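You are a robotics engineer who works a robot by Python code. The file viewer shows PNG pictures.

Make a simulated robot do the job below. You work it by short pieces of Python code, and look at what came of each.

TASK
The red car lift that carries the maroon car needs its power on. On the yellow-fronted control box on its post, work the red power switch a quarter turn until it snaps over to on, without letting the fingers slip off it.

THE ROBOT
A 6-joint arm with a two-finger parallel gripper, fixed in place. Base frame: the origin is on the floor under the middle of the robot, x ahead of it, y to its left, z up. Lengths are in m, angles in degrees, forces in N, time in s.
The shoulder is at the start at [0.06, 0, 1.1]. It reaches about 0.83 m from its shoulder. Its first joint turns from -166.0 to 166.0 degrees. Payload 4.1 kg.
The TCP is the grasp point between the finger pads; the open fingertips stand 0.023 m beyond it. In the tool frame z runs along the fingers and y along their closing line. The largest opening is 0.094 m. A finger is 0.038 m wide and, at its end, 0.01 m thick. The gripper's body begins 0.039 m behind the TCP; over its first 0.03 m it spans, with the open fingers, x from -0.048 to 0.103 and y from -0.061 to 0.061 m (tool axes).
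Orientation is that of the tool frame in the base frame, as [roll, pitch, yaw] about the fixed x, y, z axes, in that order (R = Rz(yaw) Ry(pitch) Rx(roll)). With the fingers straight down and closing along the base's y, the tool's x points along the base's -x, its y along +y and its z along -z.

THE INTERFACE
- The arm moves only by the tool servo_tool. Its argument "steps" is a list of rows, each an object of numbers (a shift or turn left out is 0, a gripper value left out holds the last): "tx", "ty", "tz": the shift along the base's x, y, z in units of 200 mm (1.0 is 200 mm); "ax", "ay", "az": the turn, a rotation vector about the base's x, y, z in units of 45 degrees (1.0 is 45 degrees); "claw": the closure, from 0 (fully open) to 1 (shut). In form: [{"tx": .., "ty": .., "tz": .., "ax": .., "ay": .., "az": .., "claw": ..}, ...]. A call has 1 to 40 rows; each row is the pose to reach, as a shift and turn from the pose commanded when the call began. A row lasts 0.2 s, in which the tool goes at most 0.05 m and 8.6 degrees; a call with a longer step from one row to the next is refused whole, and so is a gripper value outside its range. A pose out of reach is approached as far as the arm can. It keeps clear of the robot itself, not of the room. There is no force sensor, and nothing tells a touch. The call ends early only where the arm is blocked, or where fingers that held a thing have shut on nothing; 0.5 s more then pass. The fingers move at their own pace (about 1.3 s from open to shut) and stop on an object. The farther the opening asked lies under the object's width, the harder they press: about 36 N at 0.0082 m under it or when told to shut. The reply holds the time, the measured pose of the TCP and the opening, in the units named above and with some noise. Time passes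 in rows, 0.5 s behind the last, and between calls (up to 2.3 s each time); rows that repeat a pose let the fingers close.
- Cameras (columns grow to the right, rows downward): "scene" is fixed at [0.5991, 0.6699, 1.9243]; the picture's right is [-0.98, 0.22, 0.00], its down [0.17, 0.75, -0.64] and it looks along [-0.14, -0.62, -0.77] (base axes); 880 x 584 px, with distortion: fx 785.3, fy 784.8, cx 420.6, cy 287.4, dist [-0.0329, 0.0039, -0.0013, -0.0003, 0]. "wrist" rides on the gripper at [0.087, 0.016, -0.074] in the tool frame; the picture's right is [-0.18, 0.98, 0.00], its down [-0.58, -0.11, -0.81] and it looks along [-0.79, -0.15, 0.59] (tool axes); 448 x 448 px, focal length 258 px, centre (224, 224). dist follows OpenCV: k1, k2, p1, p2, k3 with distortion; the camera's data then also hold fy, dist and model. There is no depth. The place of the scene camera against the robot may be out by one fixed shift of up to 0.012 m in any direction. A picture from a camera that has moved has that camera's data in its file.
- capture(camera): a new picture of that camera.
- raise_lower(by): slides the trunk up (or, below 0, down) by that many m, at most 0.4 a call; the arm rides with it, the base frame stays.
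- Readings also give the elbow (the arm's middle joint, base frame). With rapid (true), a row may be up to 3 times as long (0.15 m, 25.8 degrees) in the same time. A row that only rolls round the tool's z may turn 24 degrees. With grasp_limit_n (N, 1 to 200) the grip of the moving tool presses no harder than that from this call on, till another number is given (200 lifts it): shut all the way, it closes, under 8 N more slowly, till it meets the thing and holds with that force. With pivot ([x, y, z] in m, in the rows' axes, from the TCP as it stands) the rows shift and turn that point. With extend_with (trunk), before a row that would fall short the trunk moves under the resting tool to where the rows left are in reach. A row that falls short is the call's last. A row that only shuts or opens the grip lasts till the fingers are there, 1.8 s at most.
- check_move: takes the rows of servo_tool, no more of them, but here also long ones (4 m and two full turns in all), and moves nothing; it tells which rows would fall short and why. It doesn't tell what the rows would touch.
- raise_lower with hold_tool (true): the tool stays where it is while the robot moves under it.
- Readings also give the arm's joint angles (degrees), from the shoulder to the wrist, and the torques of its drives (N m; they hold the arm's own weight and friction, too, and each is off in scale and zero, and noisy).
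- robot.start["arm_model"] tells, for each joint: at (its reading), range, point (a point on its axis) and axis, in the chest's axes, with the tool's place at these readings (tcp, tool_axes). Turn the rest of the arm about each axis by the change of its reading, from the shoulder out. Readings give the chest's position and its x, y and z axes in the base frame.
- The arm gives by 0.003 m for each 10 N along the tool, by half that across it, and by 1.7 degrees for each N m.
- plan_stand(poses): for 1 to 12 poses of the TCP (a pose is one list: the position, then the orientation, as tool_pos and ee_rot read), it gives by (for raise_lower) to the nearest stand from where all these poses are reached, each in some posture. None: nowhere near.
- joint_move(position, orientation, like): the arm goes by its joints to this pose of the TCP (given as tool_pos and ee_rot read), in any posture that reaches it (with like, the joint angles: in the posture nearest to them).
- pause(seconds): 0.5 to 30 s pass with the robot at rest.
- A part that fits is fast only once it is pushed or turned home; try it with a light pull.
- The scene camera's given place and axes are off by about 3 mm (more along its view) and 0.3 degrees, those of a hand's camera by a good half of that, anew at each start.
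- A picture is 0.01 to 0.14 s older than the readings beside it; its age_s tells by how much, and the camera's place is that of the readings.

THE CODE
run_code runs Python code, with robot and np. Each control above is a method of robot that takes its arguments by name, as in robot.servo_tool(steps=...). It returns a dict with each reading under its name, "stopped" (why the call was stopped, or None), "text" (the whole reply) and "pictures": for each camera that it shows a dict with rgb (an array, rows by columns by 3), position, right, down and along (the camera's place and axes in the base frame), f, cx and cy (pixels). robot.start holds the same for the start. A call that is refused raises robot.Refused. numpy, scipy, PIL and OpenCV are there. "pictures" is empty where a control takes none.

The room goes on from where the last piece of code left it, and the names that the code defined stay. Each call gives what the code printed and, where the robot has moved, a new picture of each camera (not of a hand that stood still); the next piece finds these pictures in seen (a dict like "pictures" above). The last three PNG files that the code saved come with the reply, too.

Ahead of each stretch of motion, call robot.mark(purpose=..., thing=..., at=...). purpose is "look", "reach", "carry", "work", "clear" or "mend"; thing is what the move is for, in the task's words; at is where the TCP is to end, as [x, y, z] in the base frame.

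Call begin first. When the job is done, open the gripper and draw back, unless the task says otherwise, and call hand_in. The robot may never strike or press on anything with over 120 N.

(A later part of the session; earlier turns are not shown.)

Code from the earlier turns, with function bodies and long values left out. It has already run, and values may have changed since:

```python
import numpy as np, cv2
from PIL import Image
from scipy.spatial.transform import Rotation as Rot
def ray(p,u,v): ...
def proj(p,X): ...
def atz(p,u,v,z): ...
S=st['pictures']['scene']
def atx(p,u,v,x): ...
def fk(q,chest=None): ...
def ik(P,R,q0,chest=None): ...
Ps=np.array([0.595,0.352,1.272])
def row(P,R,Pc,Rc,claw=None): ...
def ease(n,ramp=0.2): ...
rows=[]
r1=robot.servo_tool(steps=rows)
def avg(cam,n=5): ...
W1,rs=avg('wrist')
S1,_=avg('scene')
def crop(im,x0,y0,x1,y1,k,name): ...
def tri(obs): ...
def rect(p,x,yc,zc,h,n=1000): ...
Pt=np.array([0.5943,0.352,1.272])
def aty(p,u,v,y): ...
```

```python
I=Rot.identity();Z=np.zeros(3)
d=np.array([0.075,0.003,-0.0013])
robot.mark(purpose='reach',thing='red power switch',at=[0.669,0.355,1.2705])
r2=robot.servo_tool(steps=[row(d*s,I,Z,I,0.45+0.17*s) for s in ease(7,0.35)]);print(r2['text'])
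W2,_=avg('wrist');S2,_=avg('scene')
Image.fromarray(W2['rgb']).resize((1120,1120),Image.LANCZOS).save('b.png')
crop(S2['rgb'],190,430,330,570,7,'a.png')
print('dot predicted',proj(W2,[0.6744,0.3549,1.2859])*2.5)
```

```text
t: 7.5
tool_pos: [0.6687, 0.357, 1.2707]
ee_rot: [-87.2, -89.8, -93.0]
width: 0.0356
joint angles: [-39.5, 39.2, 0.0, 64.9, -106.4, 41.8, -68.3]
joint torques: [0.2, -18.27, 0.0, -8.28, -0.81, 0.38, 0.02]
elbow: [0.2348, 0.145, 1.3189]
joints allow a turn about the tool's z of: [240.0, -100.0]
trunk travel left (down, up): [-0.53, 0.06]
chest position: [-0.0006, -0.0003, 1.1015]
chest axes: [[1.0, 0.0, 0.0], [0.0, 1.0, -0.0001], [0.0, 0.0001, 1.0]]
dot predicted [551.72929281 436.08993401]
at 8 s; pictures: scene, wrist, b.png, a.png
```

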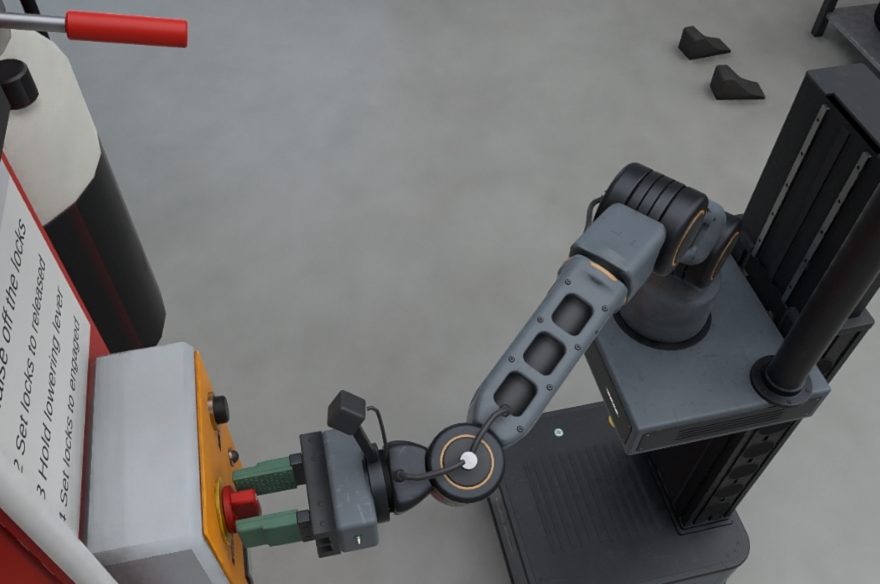

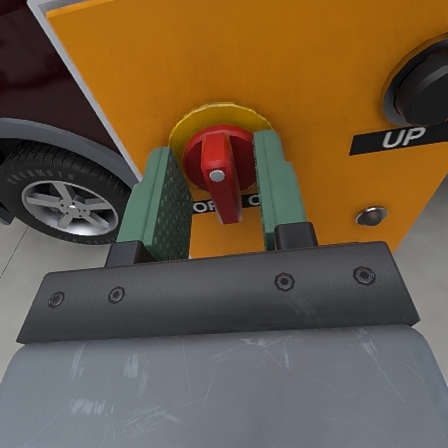

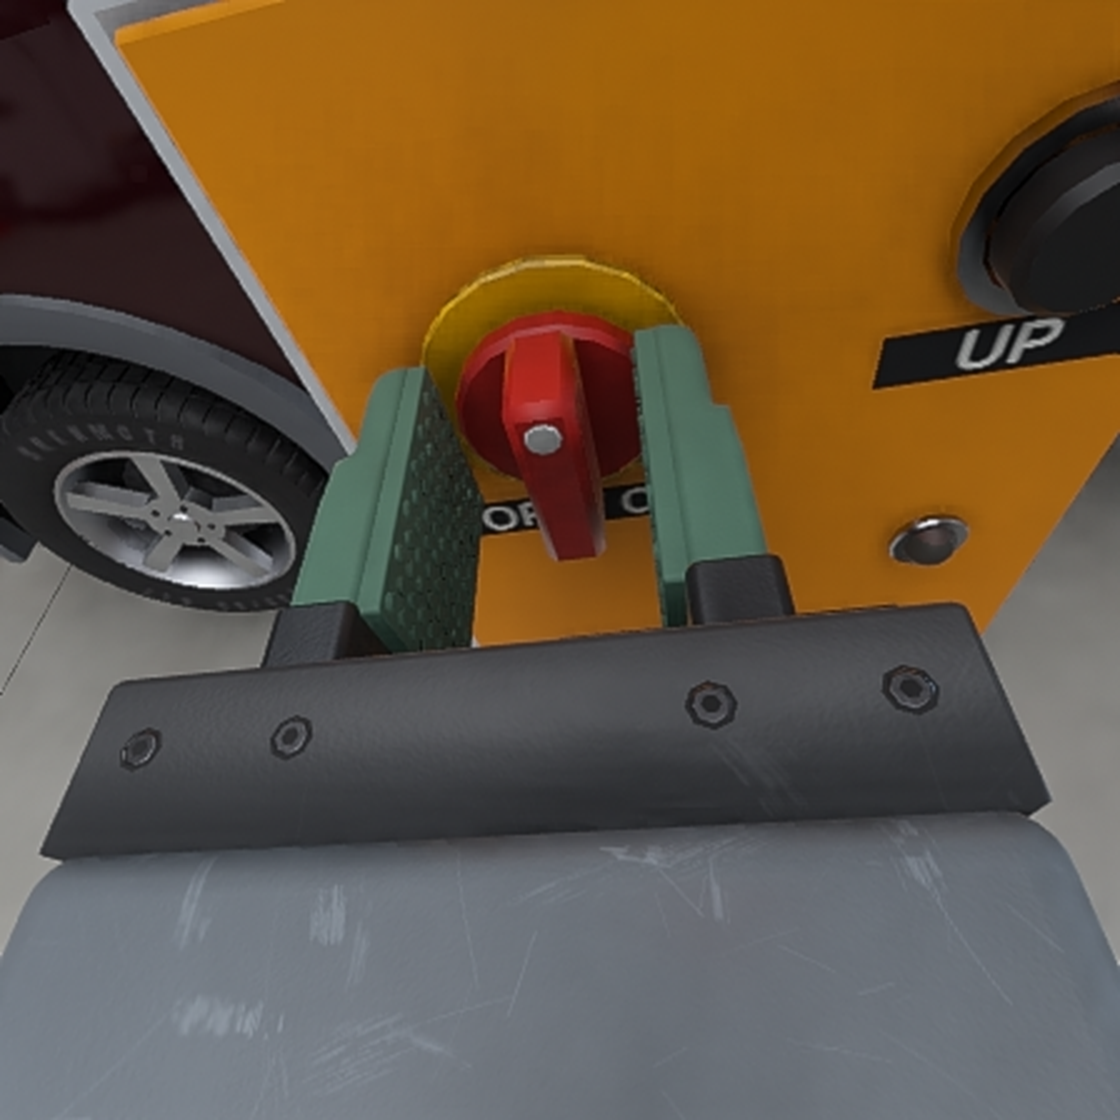

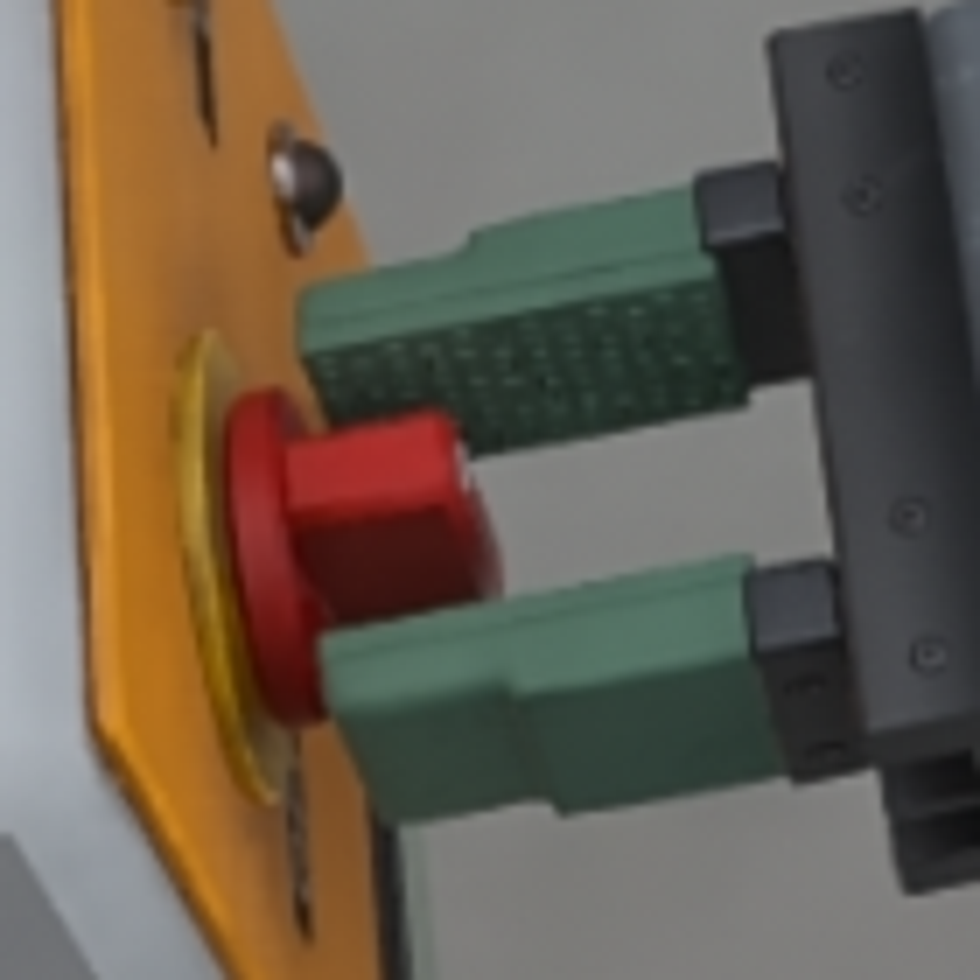

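```python
print(W2['position'],W2['position']-W1['position'])
print('dot ww',tri([(W2,542/2.5,437/2.5),(W1,160+412/8,30+470/8)]))
print('dot sw',tri([(W2,542/2.5,437/2.5),(S2,190+463/7,430+463/7)]))
for sp,wp in [((845,71),(910,689)),((864,194),(711,705)),((909,516),(291,737)),((929,655),(140,749)),((302,353),(635,331)),((321,637),(425,368))]:
    print(tri([(S2,190+sp[0]/7,430+sp[1]/7),(W2,wp[0]/2.5,wp[1]/2.5)]))
a=rect(W2,0.696,0.355,1.27,0.04,640);b=rect(W2,0.675,0.355,1.27,0.04,640)
for im in(a,b):
    cv2.circle(im,(320,320),168,(0,255,255),1);cv2.drawMarker(im,(320,320),(0,255,255),0,500,1)
Image.fromarray(np.hstack([a,b])).save('a.png')
```

```text
[0.595  0.3403 1.3579] [ 0.0762  0.006  -0.0007]
dot ww (array([0.6758, 0.3561, 1.2846]), [0.0007, 0.0007])
dot sw (array([0.674 , 0.3558, 1.2871]), [0.0008, 0.0008])
(array([0.6203, 0.3185, 1.2991]), [0.0005, 0.0005])
(array([0.6201, 0.3364, 1.2998]), [0.0005, 0.0005])
(array([0.6206, 0.3797, 1.2991]), [0.0005, 0.0005])
(array([0.6206, 0.3975, 1.299 ]), [0.0006, 0.0006])
(array([0.6919, 0.3389, 1.2914]), [0.0006, 0.0006])
(array([0.6922, 0.3767, 1.291 ]), [0.0009, 0.0009])
at 8 s; pictures: a.png
```

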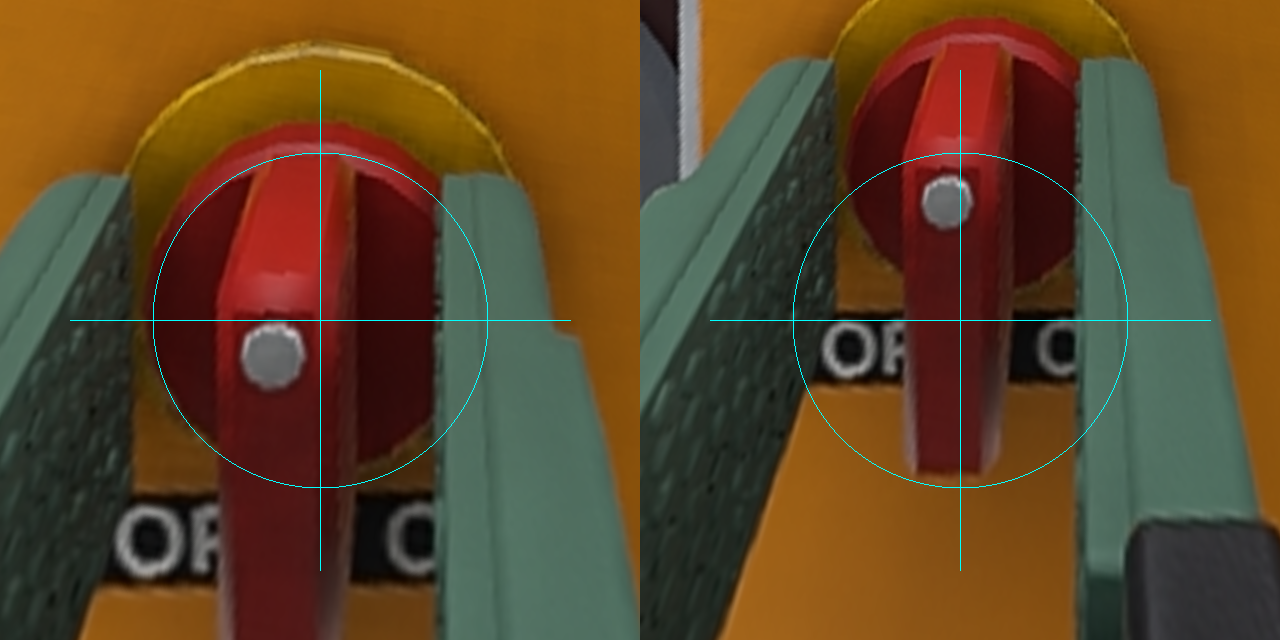

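```python
robot.mark(purpose='reach',thing='red power switch',at=[0.670,0.3555,1.270])
d=np.array([0.001,-0.0012,-0.0006])
r3=robot.servo_tool(steps=[row(d*s,I,Z,I,1.0) for s in (0.4,0.8,1.0)]);print(r3['text'])
W3,rs=avg('wrist');S3,_=avg('scene')
crop(W3['rgb'],130,80,310,260,5,'b.png')
crop(S3['rgb'],190,430,330,570,7,'a.png')
```

```text
t: 9.1
tool_pos: [0.6691, 0.3554, 1.2708]
ee_rot: [-84.0, -89.9, -96.2]
width: 0.0123
joint angles: [-39.4, 38.9, 0.0, 65.5, -106.8, 41.6, -67.9]
joint torques: [-0.51, -18.08, 0.01, -8.64, -0.57, 0.21, -0.11]
elbow: [0.2346, 0.1425, 1.3183]
joints allow a turn about the tool's z of: [240.0, -100.0]
trunk travel left (down, up): [-0.53, 0.06]
chest position: [-0.0006, -0.0004, 1.1015]
chest axes: [[1.0, -0.0001, 0.0], [0.0001, 1.0, 0.0], [0.0, 0.0, 1.0]]
at 9 s; pictures: scene, wrist, b.png, a.png
```

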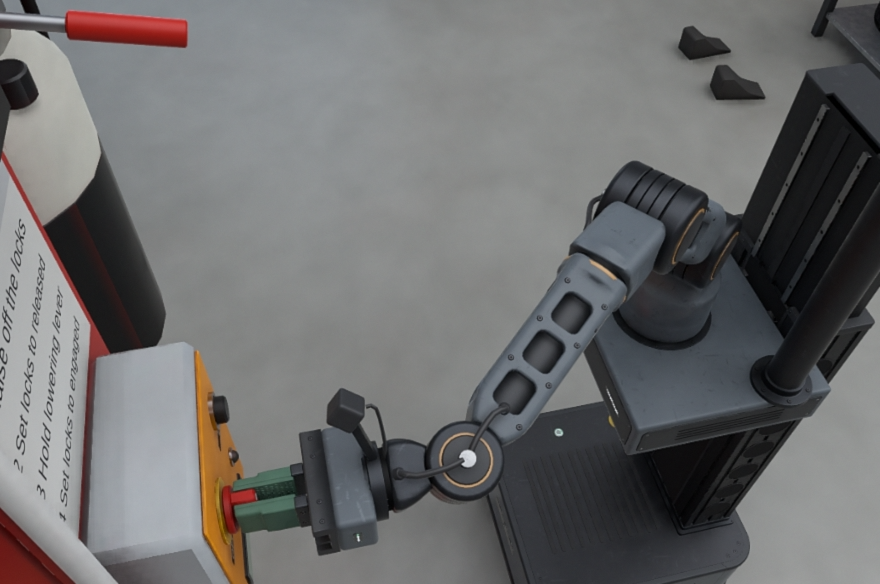

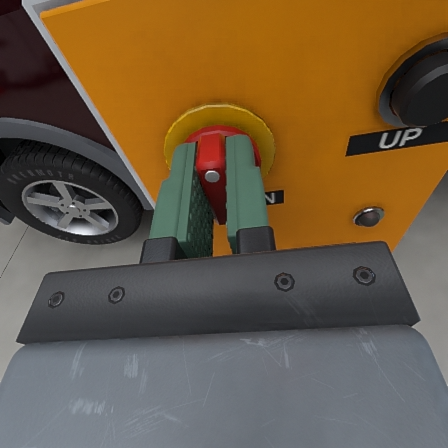

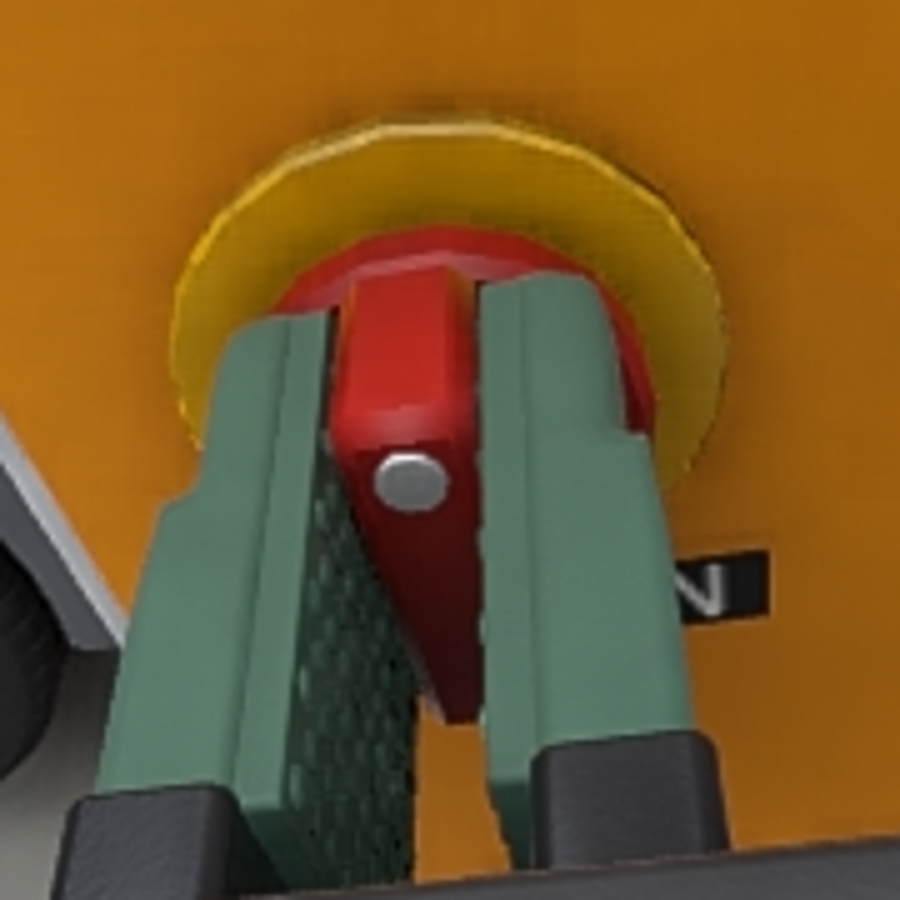

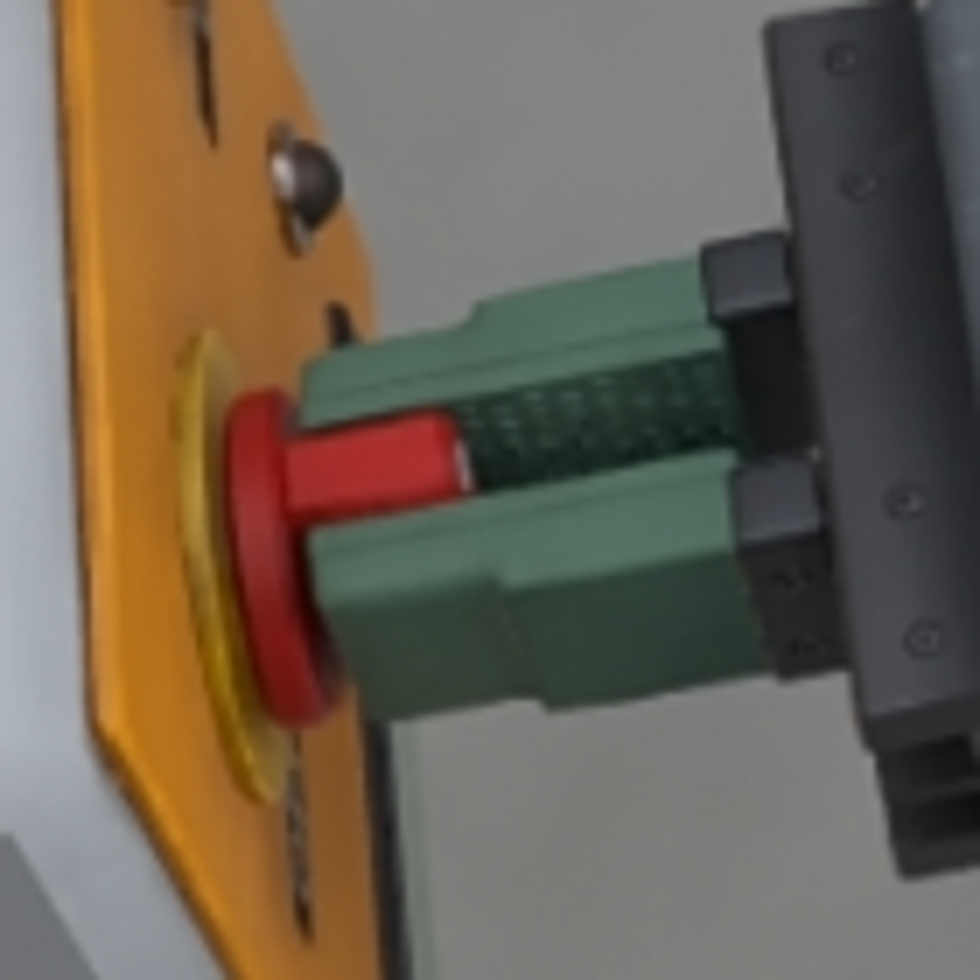

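```python
robot.mark(purpose='work',thing='red power switch',at=[0.669,0.3555,1.2705])
def rx(a): return dict(ax=float(a/45),claw=1.0)
r4=robot.servo_tool(steps=[rx(a) for a in (2,6,11,15)]);print(r4['text'])
if r4['stopped'] is None and r4['width']<0.0150 and abs(r4['joint torques'][6])<1.0:
    r5=robot.servo_tool(steps=[rx(75*s) for s in ease(14,0.18)]);print(r5['text'])
W4,rs=avg('wrist',3);S4,_=avg('scene',3)
Image.fromarray(rect(W4,0.708,0.34,1.25,0.12)).save('b.png')
crop(S4['rgb'],190,430,330,570,7,'a.png')
```

```text
t: 10.3
tool_pos: [0.6691, 0.3551, 1.2708]
ee_rot: [-89.9, -74.9, -90.1]
width: 0.0123
joint angles: [-39.3, 38.9, 0.0, 65.6, -106.9, 41.6, -52.8]
joint torques: [-0.34, -16.34, 0.0, -6.87, -0.42, 0.28, 0.02]
elbow: [0.2346, 0.1425, 1.3183]
joints allow a turn about the tool's z of: [220.0, -120.0]
trunk travel left (down, up): [-0.53, 0.06]
chest position: [-0.0007, -0.0004, 1.1015]
chest axes: [[1.0, 0.0001, 0.0001], [-0.0001, 1.0, 0.0], [-0.0001, 0.0, 1.0]]
t: 13.3
tool_pos: [0.668, 0.3524, 1.2698]
ee_rot: [-90.0, 0.0, -90.1]
width: 0.0123
joint angles: [-39.3, 38.9, 0.0, 65.7, -107.1, 41.6, 22.4]
joint torques: [-1.44, -17.12, 0.02, -8.54, -0.55, -0.04, -0.08]
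elbow: [0.2346, 0.1425, 1.3183]
joints allow a turn about the tool's z of: [150.0, -190.0]
trunk travel left (down, up): [-0.53, 0.06]
chest position: [-0.0007, -0.0006, 1.1015]
chest axes: [[1.0, -0.0002, 0.0002], [0.0002, 1.0, 0.0003], [-0.0002, -0.0003, 1.0]]
at 13 s; pictures: scene, wrist, b.png, a.png
```

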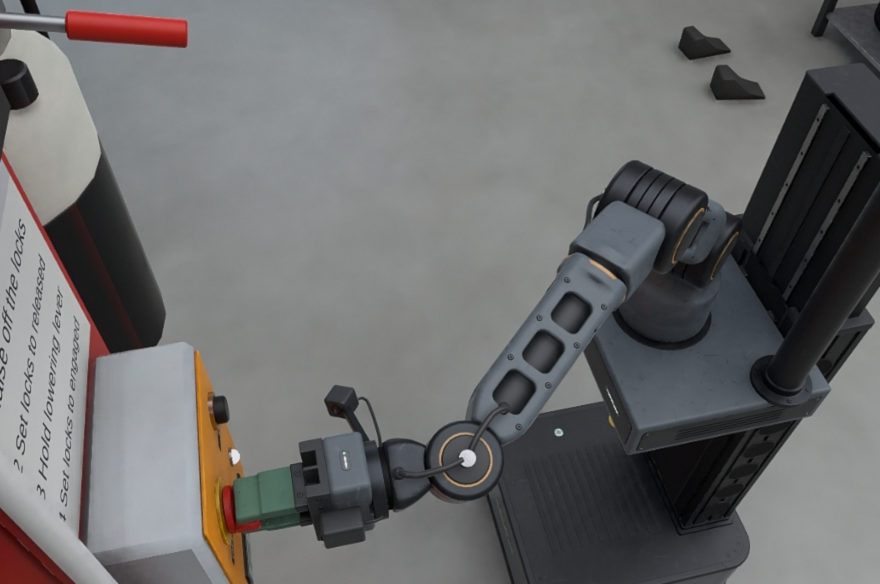

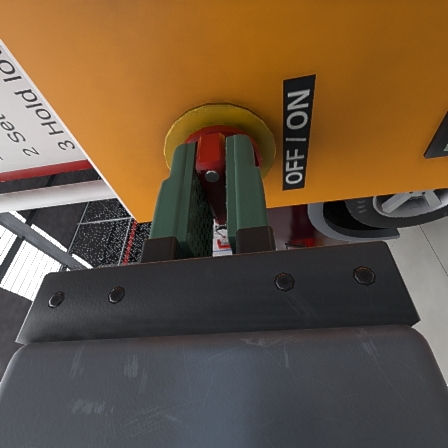

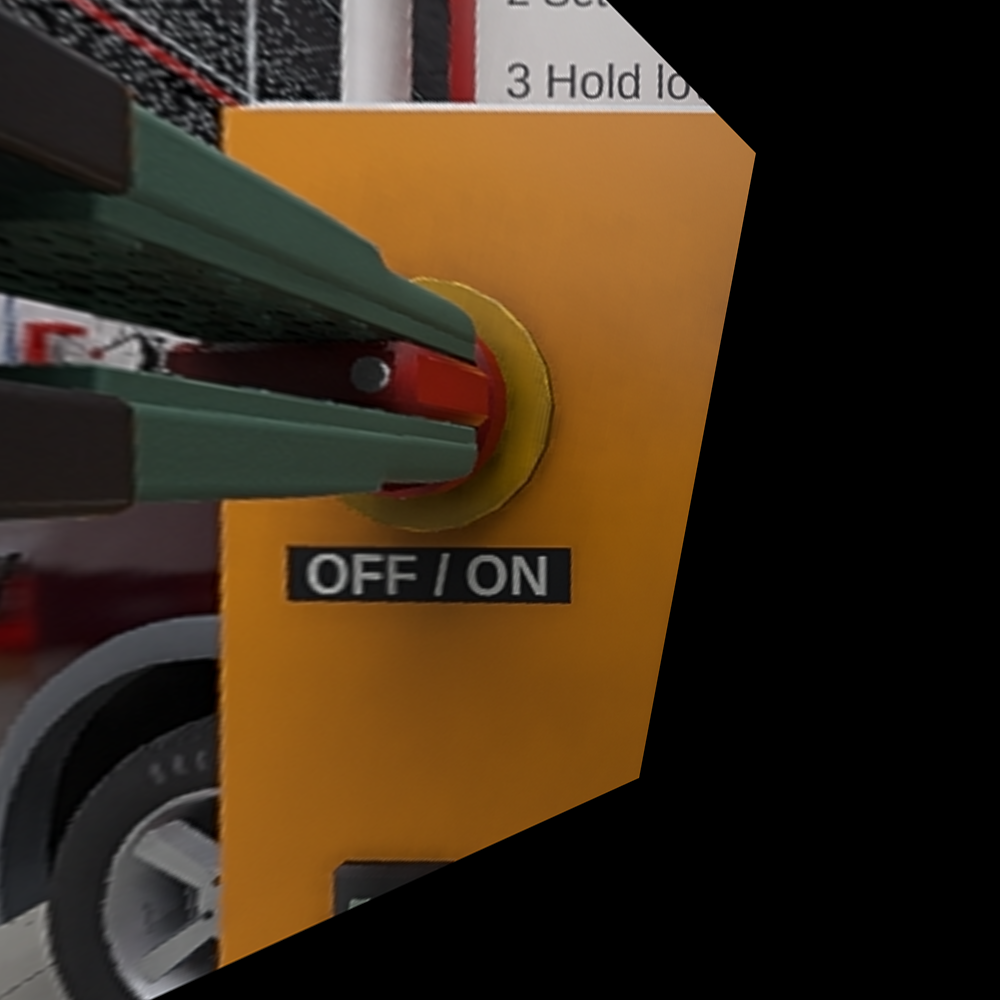

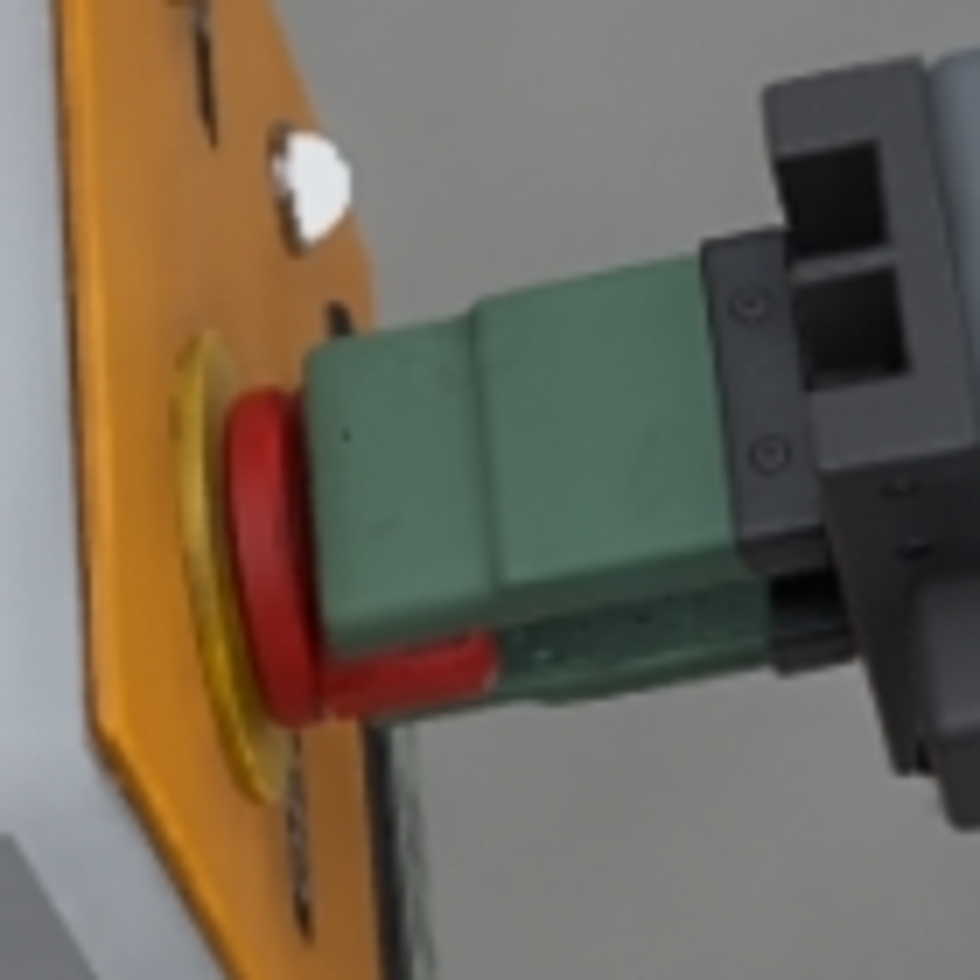

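```python
robot.mark(purpose='clear',thing='red power switch',at=[0.549,0.354,1.270])
d=np.array([-0.12,0,0])
r6=robot.servo_tool(steps=[dict(claw=0.6)]+[row(d*s,I,Z,I,max(0,0.6-0.15*(i+1))) for i,s in enumerate(ease(8,0.35))]);print(r6['text'])
W5,rs=avg('wrist',3);S5,_=avg('scene',3)
Image.fromarray(rect(W5,0.708,0.32,1.22,0.15)).save('b.png')
crop(S5['rgb'],180,380,320,584,5,'a.png')
```

```text
t: 15.9
tool_pos: [0.5491, 0.3541, 1.2706]
ee_rot: [-90.0, 0.0, -90.0]
width: 0.0936
joint angles: [-48.5, 21.8, 0.0, 92.5, -110.1, 52.8, 31.2]
joint torques: [0.14, -13.8, 0.08, -8.39, -0.72, 0.61, -0.09]
elbow: [0.1566, 0.112, 1.3771]
joints allow a turn about the tool's z of: [140.0, -200.0]
trunk travel left (down, up): [-0.53, 0.06]
chest position: [-0.0007, -0.0002, 1.1015]
chest axes: [[1.0, 0.0, 0.0001], [0.0, 1.0, -0.0002], [-0.0001, 0.0002, 1.0]]
at 16 s; pictures: scene, wrist, b.png, a.png
```

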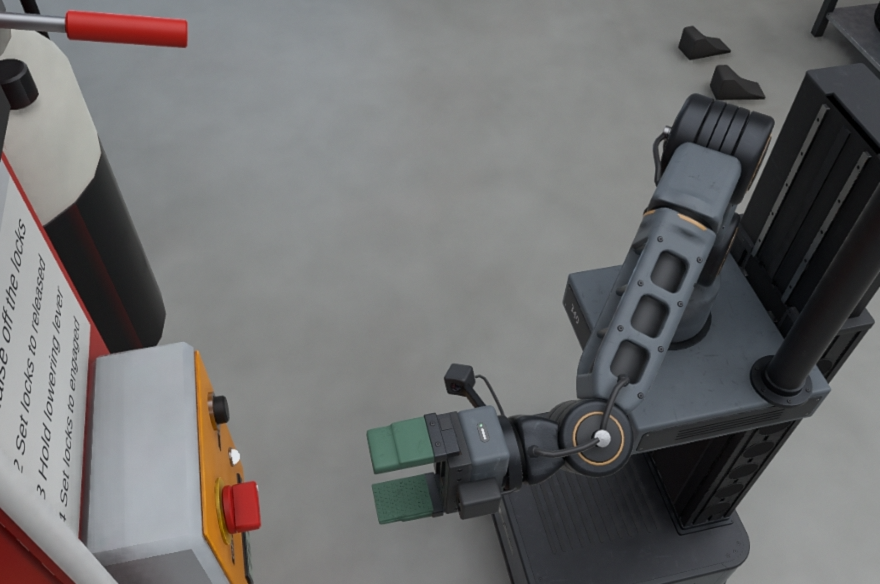

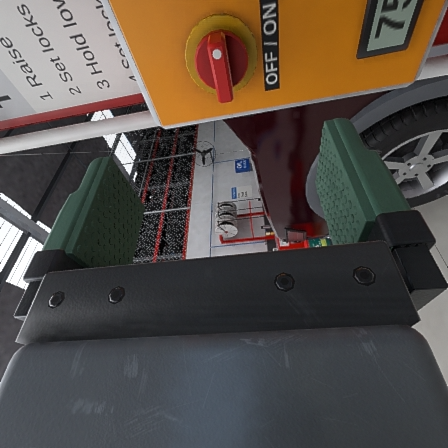

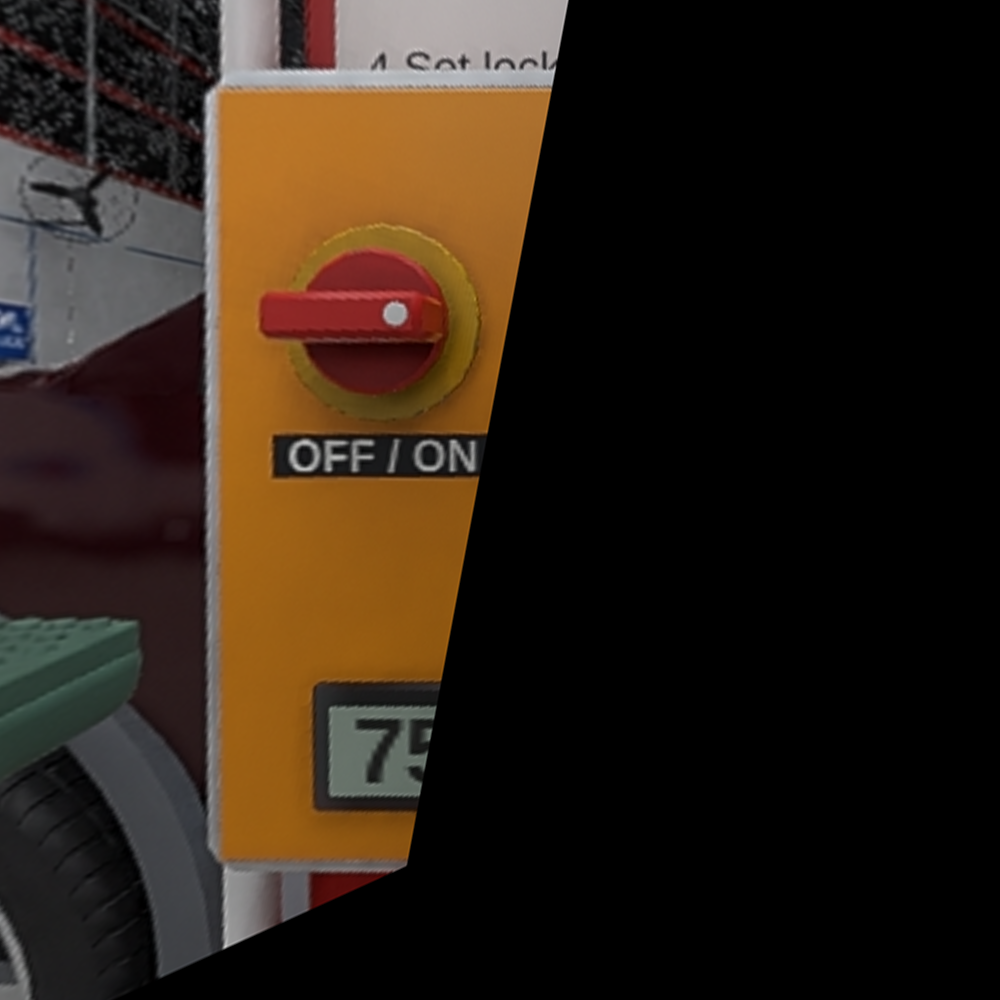

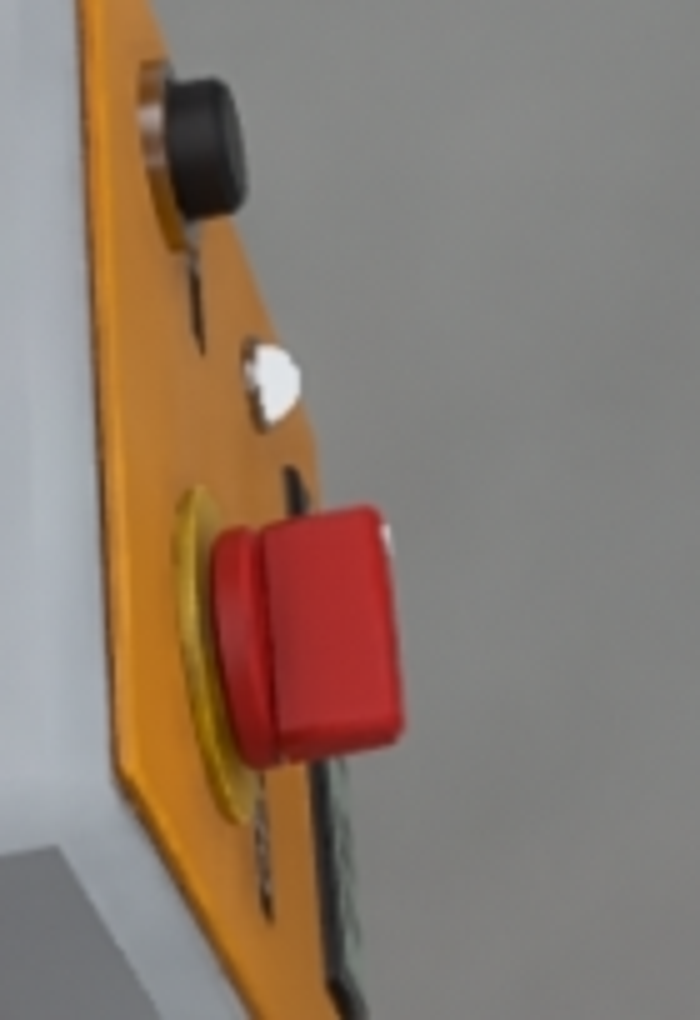

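Request:
hand_in()

```text
Handed in.
```

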